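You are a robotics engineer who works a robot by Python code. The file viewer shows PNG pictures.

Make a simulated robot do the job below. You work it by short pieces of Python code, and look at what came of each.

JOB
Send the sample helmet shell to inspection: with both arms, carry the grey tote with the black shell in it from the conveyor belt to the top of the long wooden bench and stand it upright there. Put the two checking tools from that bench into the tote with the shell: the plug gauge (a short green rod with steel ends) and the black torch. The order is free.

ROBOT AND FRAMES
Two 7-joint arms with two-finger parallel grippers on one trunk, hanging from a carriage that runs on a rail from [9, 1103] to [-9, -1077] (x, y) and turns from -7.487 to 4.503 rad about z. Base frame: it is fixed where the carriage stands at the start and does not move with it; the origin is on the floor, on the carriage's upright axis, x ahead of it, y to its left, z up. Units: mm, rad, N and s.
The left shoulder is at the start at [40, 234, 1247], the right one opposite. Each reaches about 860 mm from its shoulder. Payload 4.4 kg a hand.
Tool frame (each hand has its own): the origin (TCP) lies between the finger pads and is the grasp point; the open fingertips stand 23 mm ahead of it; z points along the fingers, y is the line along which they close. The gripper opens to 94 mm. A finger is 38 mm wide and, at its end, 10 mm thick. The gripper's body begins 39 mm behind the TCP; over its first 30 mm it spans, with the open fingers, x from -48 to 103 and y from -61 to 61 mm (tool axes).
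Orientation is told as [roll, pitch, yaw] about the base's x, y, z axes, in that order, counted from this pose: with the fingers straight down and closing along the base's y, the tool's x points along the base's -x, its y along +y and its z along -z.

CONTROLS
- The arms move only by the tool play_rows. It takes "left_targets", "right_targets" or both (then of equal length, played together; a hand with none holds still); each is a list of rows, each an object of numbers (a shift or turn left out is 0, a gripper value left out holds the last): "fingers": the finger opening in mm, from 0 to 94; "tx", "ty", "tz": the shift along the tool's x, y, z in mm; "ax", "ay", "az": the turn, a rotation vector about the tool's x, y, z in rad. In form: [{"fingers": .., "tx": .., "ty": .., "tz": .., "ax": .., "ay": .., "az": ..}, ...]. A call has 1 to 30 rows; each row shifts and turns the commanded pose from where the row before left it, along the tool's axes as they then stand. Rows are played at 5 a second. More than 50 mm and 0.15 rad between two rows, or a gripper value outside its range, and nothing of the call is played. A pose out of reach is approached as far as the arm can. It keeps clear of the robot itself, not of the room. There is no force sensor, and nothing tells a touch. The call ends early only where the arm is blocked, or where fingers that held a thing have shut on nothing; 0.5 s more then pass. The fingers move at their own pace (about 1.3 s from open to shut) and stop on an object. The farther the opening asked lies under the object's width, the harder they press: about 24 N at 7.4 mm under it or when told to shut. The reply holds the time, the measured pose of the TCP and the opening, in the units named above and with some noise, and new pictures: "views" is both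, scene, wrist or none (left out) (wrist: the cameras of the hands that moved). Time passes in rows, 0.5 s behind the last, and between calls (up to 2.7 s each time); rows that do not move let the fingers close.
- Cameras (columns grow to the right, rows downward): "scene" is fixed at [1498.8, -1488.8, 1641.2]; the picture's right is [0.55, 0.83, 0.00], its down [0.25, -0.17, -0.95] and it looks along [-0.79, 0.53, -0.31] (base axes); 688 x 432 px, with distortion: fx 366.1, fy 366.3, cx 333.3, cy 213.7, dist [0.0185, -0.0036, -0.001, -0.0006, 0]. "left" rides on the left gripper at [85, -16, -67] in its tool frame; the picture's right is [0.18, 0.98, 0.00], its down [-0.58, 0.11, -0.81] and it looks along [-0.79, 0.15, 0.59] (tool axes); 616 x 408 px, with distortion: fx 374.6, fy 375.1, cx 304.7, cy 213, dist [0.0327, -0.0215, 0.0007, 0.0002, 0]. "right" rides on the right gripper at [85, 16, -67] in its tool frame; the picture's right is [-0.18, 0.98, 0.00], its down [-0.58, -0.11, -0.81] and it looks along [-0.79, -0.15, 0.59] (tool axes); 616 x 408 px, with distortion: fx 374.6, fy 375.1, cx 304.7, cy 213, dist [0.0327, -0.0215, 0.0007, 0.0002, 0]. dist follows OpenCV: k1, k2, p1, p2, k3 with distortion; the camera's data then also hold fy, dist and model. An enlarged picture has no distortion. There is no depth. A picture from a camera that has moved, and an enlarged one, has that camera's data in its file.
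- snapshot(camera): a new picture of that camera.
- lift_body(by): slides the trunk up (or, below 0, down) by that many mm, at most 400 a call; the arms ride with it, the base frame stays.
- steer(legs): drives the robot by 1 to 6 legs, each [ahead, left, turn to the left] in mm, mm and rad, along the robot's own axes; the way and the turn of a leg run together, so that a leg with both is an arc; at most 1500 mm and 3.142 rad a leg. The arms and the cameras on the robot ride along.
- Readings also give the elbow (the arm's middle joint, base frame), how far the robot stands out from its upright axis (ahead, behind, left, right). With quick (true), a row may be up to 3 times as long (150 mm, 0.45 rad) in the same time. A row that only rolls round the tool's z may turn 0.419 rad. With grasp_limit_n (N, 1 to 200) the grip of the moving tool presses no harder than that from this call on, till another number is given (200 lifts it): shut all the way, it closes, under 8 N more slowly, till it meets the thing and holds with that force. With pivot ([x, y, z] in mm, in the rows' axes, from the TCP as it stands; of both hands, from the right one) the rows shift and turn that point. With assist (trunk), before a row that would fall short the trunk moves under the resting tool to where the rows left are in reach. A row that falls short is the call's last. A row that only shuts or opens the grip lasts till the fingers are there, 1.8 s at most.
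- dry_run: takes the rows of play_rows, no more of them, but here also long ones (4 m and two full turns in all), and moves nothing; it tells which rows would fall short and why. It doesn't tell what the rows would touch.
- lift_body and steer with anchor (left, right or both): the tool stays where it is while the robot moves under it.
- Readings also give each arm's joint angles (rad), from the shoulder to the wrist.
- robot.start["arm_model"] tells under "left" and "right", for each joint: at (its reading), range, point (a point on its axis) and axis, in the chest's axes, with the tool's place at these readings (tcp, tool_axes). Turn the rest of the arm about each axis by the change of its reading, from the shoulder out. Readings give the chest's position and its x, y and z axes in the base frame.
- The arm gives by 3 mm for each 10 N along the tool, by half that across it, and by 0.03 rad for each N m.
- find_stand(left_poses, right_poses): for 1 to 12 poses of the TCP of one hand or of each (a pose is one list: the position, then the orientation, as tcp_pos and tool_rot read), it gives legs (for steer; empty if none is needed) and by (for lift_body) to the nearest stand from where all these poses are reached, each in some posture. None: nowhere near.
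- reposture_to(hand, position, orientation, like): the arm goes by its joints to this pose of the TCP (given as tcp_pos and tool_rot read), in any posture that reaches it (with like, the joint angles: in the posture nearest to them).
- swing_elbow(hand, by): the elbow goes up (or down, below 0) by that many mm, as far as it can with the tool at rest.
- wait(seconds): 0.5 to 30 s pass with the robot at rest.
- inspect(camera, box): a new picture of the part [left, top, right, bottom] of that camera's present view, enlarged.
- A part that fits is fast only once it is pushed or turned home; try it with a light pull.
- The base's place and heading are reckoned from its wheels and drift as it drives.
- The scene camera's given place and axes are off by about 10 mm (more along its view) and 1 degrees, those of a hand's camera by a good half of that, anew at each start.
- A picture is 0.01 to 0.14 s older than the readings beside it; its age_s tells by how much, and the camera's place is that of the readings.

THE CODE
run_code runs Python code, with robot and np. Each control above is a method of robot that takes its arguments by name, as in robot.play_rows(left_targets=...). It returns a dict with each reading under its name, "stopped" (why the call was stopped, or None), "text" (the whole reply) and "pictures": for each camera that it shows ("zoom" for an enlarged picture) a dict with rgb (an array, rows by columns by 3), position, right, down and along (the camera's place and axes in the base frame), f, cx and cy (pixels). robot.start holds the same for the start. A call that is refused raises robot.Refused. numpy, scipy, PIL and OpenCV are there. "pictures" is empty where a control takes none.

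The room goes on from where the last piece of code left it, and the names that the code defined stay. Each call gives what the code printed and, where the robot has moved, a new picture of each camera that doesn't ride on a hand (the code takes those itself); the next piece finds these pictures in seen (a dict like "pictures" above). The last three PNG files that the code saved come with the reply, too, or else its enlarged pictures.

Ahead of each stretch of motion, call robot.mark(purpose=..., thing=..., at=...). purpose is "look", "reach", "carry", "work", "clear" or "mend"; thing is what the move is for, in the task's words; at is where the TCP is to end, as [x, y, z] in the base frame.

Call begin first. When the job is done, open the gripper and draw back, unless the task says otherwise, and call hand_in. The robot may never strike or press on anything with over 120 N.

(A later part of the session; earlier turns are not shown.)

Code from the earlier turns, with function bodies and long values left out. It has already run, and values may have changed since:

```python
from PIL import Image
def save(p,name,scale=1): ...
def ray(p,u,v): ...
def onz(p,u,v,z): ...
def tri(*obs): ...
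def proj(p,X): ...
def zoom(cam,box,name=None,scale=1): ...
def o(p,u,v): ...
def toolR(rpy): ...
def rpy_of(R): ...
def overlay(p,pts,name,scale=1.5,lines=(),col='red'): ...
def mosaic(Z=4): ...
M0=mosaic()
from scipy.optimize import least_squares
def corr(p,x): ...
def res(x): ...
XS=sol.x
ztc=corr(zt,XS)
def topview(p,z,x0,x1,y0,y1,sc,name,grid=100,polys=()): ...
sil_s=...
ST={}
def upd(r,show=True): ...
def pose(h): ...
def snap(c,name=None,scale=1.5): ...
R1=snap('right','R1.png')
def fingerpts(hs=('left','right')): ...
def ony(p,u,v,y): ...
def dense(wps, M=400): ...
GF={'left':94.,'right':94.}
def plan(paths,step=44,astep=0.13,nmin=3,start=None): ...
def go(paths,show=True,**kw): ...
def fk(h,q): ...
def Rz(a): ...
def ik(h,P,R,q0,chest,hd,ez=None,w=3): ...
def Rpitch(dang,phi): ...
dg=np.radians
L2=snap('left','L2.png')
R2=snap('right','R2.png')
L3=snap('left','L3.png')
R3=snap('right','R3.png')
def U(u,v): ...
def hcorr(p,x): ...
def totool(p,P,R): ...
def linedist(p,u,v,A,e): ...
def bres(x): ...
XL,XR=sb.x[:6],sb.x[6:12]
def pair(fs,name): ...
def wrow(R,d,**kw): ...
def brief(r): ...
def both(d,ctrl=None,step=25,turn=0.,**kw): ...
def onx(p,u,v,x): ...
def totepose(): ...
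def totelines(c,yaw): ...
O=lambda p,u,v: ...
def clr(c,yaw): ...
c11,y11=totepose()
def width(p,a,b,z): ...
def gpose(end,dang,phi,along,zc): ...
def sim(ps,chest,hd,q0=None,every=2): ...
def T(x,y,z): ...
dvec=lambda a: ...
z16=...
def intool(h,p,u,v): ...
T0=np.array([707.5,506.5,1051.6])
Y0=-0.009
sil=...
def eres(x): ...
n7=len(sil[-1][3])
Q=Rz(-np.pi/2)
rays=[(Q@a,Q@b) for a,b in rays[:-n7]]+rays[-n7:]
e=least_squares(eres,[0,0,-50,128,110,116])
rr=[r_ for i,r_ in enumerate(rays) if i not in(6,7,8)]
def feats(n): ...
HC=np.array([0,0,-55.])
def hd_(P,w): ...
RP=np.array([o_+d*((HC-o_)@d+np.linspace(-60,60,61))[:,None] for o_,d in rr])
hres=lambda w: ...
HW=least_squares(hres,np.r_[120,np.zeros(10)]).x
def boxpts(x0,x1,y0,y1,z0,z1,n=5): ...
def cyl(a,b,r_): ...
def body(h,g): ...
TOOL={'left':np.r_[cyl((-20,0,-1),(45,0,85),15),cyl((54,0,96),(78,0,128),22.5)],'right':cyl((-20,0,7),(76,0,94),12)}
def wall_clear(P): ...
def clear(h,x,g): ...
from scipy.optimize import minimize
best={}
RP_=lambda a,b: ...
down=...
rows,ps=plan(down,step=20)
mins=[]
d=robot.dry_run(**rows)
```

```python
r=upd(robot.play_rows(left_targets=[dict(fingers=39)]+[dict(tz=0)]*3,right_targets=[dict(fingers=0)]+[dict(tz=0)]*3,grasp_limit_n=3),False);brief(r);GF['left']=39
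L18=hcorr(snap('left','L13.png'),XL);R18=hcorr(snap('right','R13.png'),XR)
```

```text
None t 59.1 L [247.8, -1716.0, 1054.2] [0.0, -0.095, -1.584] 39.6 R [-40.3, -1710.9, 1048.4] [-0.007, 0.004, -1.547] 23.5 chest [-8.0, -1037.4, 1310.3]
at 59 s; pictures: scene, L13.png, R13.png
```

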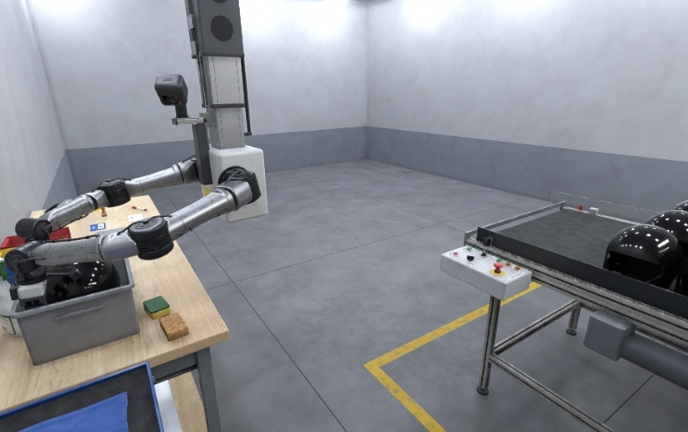

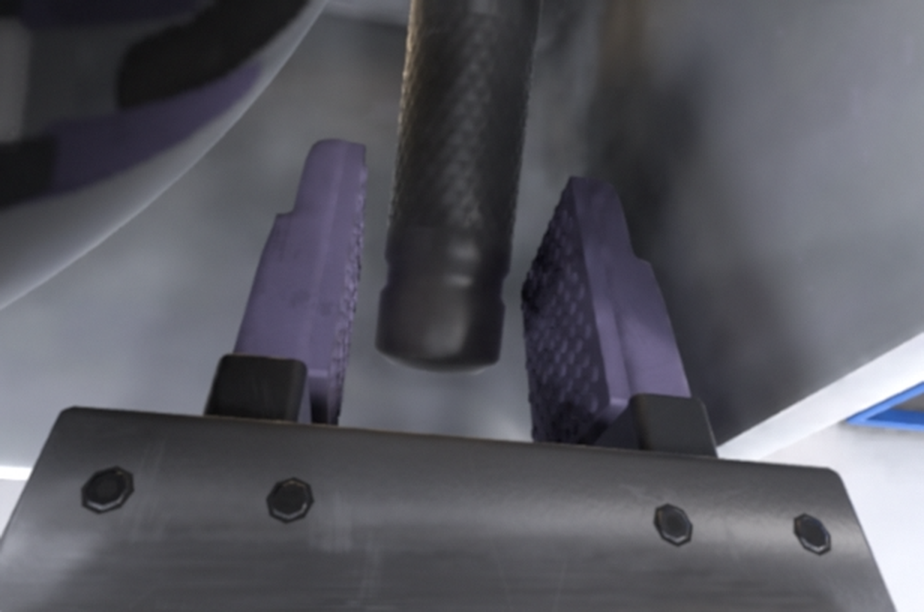

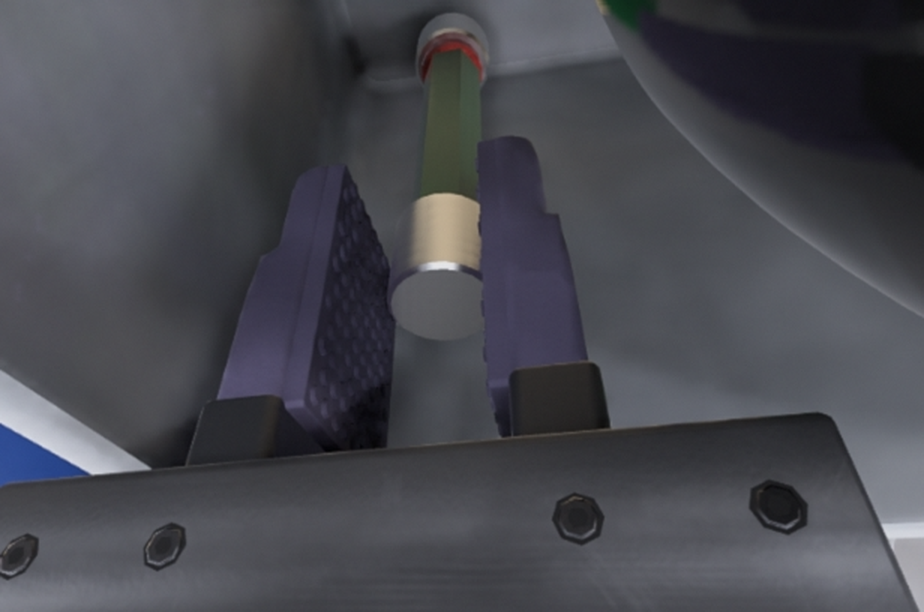

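```python
robot.mark(purpose='clear',thing='plug gauge and black torch',at=[-50,-1450,1240])
r=upd(robot.play_rows(right_targets=[dict(fingers=34)],left_targets=[dict(fingers=39)]),False);brief(r);GF['right']=34
R19=hcorr(snap('right','a.png',1),XR)
if r['stopped'] is None and r['right_finger_gap']>30:
    (Pl,Rl),(Pr,Rr)=pose('left'),pose('right');Rv=Rpitch(dg(90),0)
    out={'left':[(Pl+[2,0,110],Rl,39),(Pl+[8,0,190],Rv,39),([270,-1600,1245],Rv,39),([270,-1450,1240],Rv,39)],
         'right':[(Pr+[-2,0,110],Rr,34),(Pr+[-8,0,195],Rv,34),([-60,-1600,1245],Rv,34),([-60,-1450,1240],Rv,34)]}
    rows,ps=plan(out,step=38)
    for h in out:
        for row,p_ in zip(rows[h+'_targets'],ps[h][0][1:]):
            if p_[2]>1150: row['fingers']=94.
    print(ps['right'][0].round())
    d=robot.dry_run(**rows);print(d['text'])
    if 'short' not in d['text']:
        r=upd(robot.play_rows(**rows,grasp_limit_n=200));GF.update(left=94,right=94)
        L20=hcorr(snap('left','L13.png'),XL);R20=hcorr(snap('right','R13.png'),XR)
```

```text
None t 59.9 L [247.7, -1716.2, 1054.2] [0.0, -0.095, -1.584] 39.6 R [-40.5, -1710.9, 1048.5] [0.002, -0.003, -1.545] 33.6 chest [-8.0, -1037.5, 1310.3]
[[  -40. -1711.  1048.]
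 [  -41. -1711.  1063.]
 [  -42. -1710.  1091.]
 [  -43. -1708.  1126.]
 [  -45. -1701.  1160.]
 [  -48. -1686.  1191.]
 [  -51. -1660.  1215.]
 [  -54. -1629.  1229.]
 [  -56. -1596.  1236.]
 [  -58. -1561.  1240.]
 [  -59. -1527.  1241.]
 [  -60. -1492.  1241.]
 [  -60. -1464.  1240.]
 [  -60. -1450.  1240.]]
every row is in reach
time: 63.4
left_tcp_pos: [270.7, -1448.2, 1237.5]
left_tool_rot: [0.002, -0.003, -1.57]
left_finger_gap: 93.9
left_joint angles: [1.611, 1.012, -1.342, 2.138, 1.728, -1.778, 1.098]
left_elbow: [539.3, -1276.9, 1327.1]
right_tcp_pos: [-56.8, -1450.5, 1242.4]
right_tool_rot: [0.001, 0.0, -1.574]
right_finger_gap: 94.1
right_joint angles: [1.676, 0.51, -1.41, 2.066, -1.388, 1.712, -1.515]
right_elbow: [-380.5, -1436.9, 1348.5]
left joints allow a turn about the tool's z of: [4.014, -1.92]
right joints allow a turn about the tool's z of: [5.236, -1.396]
trunk travel left (down, up): [-448.0, 322.0]
robot x, y, heading: [-5.1, -1040.2, -1.527]
stands out: [474.0, 94.0, 608.0, 457.0]
chest position: [-8.0, -1037.6, 1309.9]
chest axes: [[0.0478, -0.9989, 0.0001], [0.9989, 0.0478, 0.0], [0.0, 0.0001, 1.0]]
at 63 s; pictures: scene, a.png, L13.png, R13.png
```

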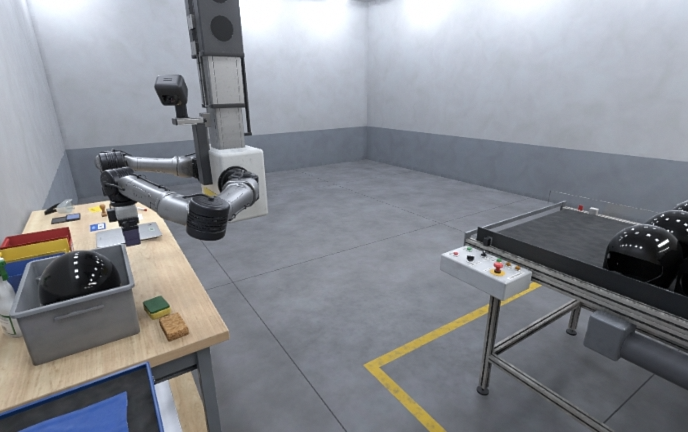

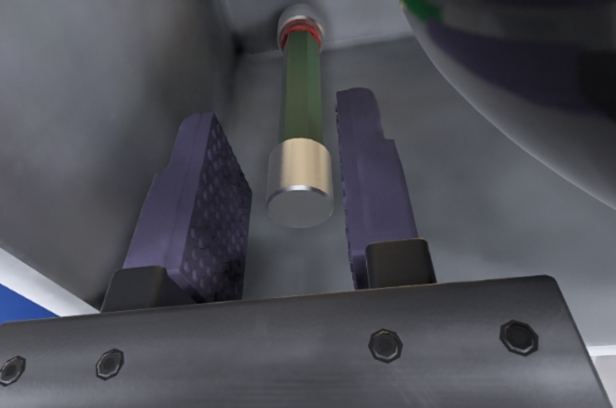

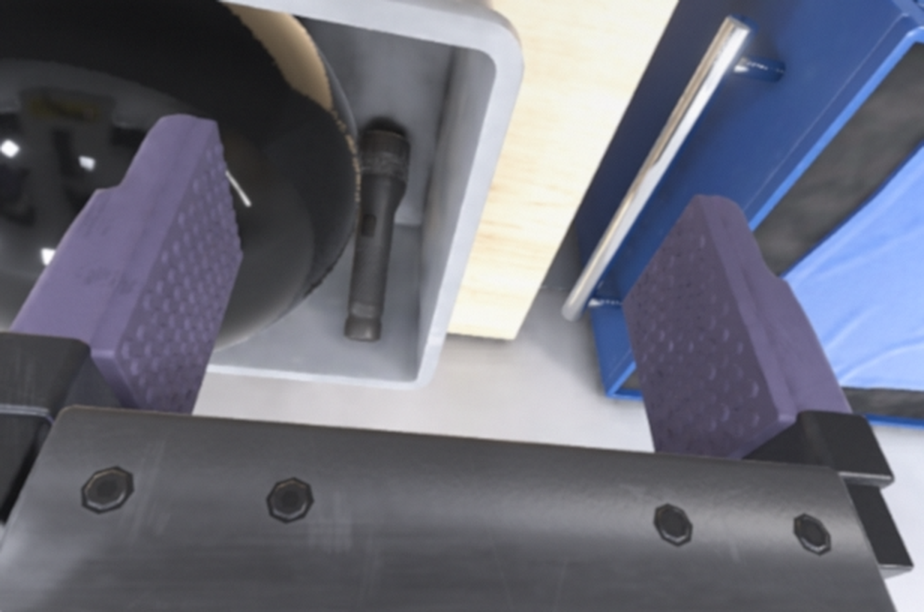

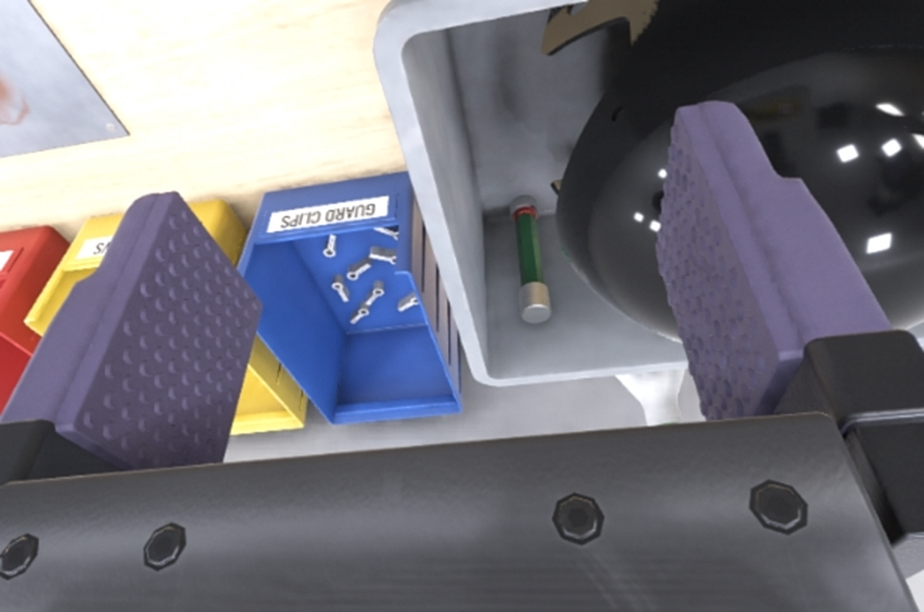

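```python
M1=mosaic()
a=np.concatenate([M0['rgb'][740:1500,0:960],M1['rgb'][740:1500,0:960]],1);Image.fromarray(a).resize((1500,594)).save('cmp1.png')
b=np.concatenate([M0['rgb'][740:1240,1740:2752],M1['rgb'][740:1240,1740:2752]],0);Image.fromarray(b).save('cmp2.png')
print('torch tail z',onx(L20,*U(363,341),248).round(),'gauge top',onx(R20,*U(536,314),-40).round(),'rim',c11[2])
```

```text
torch tail z [  248. -1737.  1054.] gauge top [  -40. -1497.  1209.] rim 1078.55
at 63 s; pictures: cmp1.png, cmp2.png
```

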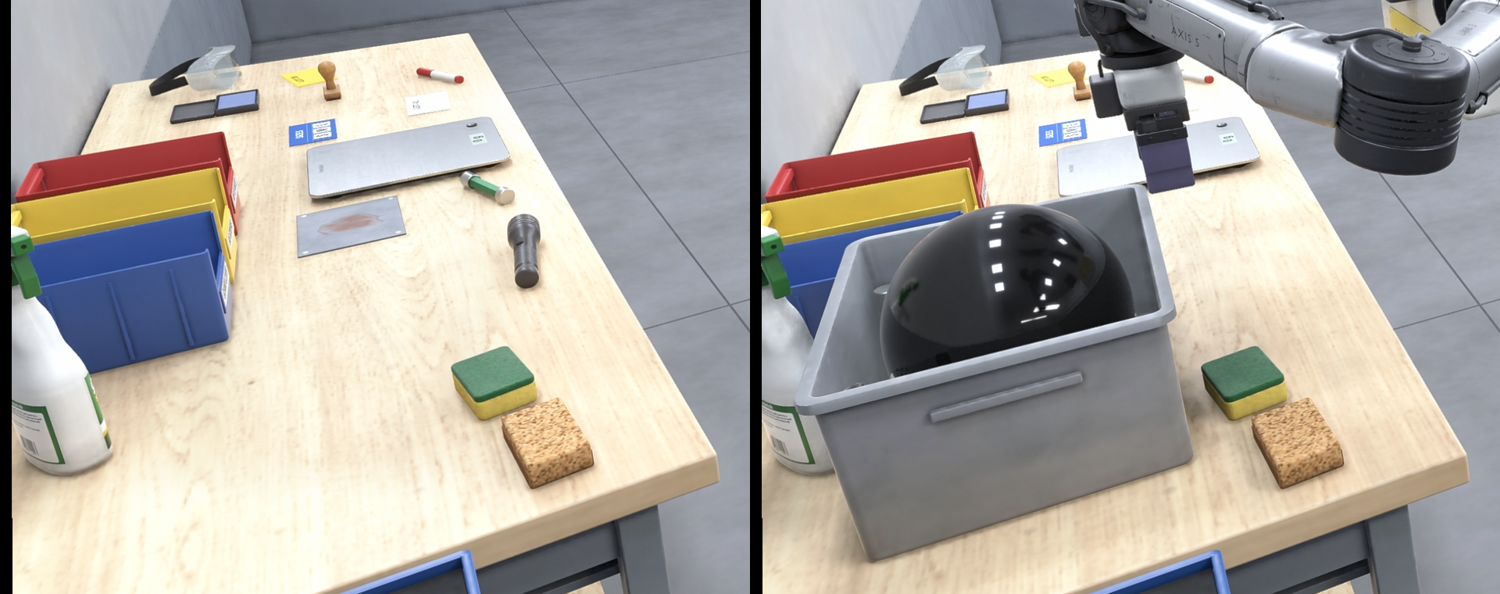

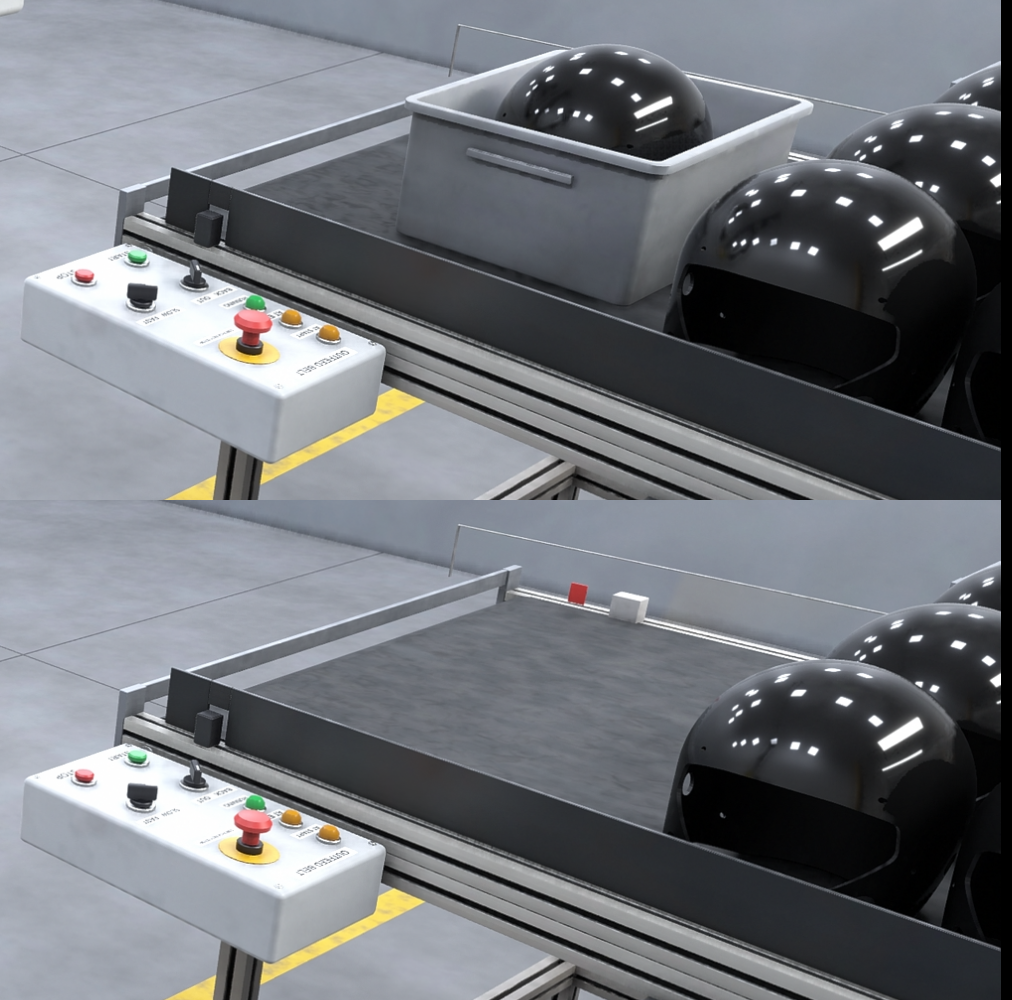

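```python
print(tri((corr(M1,XS),171,1110),O(R20,536,314)),'rim',c11[2])
```

```text
(array([  -42.2, -1736. ,  1032.6]), [0.9, 0.9]) rim 1078.55
at 63 s; pictures: none, as the robot has not moved
```

Request:
hand_in()

```text
Handed in.
```

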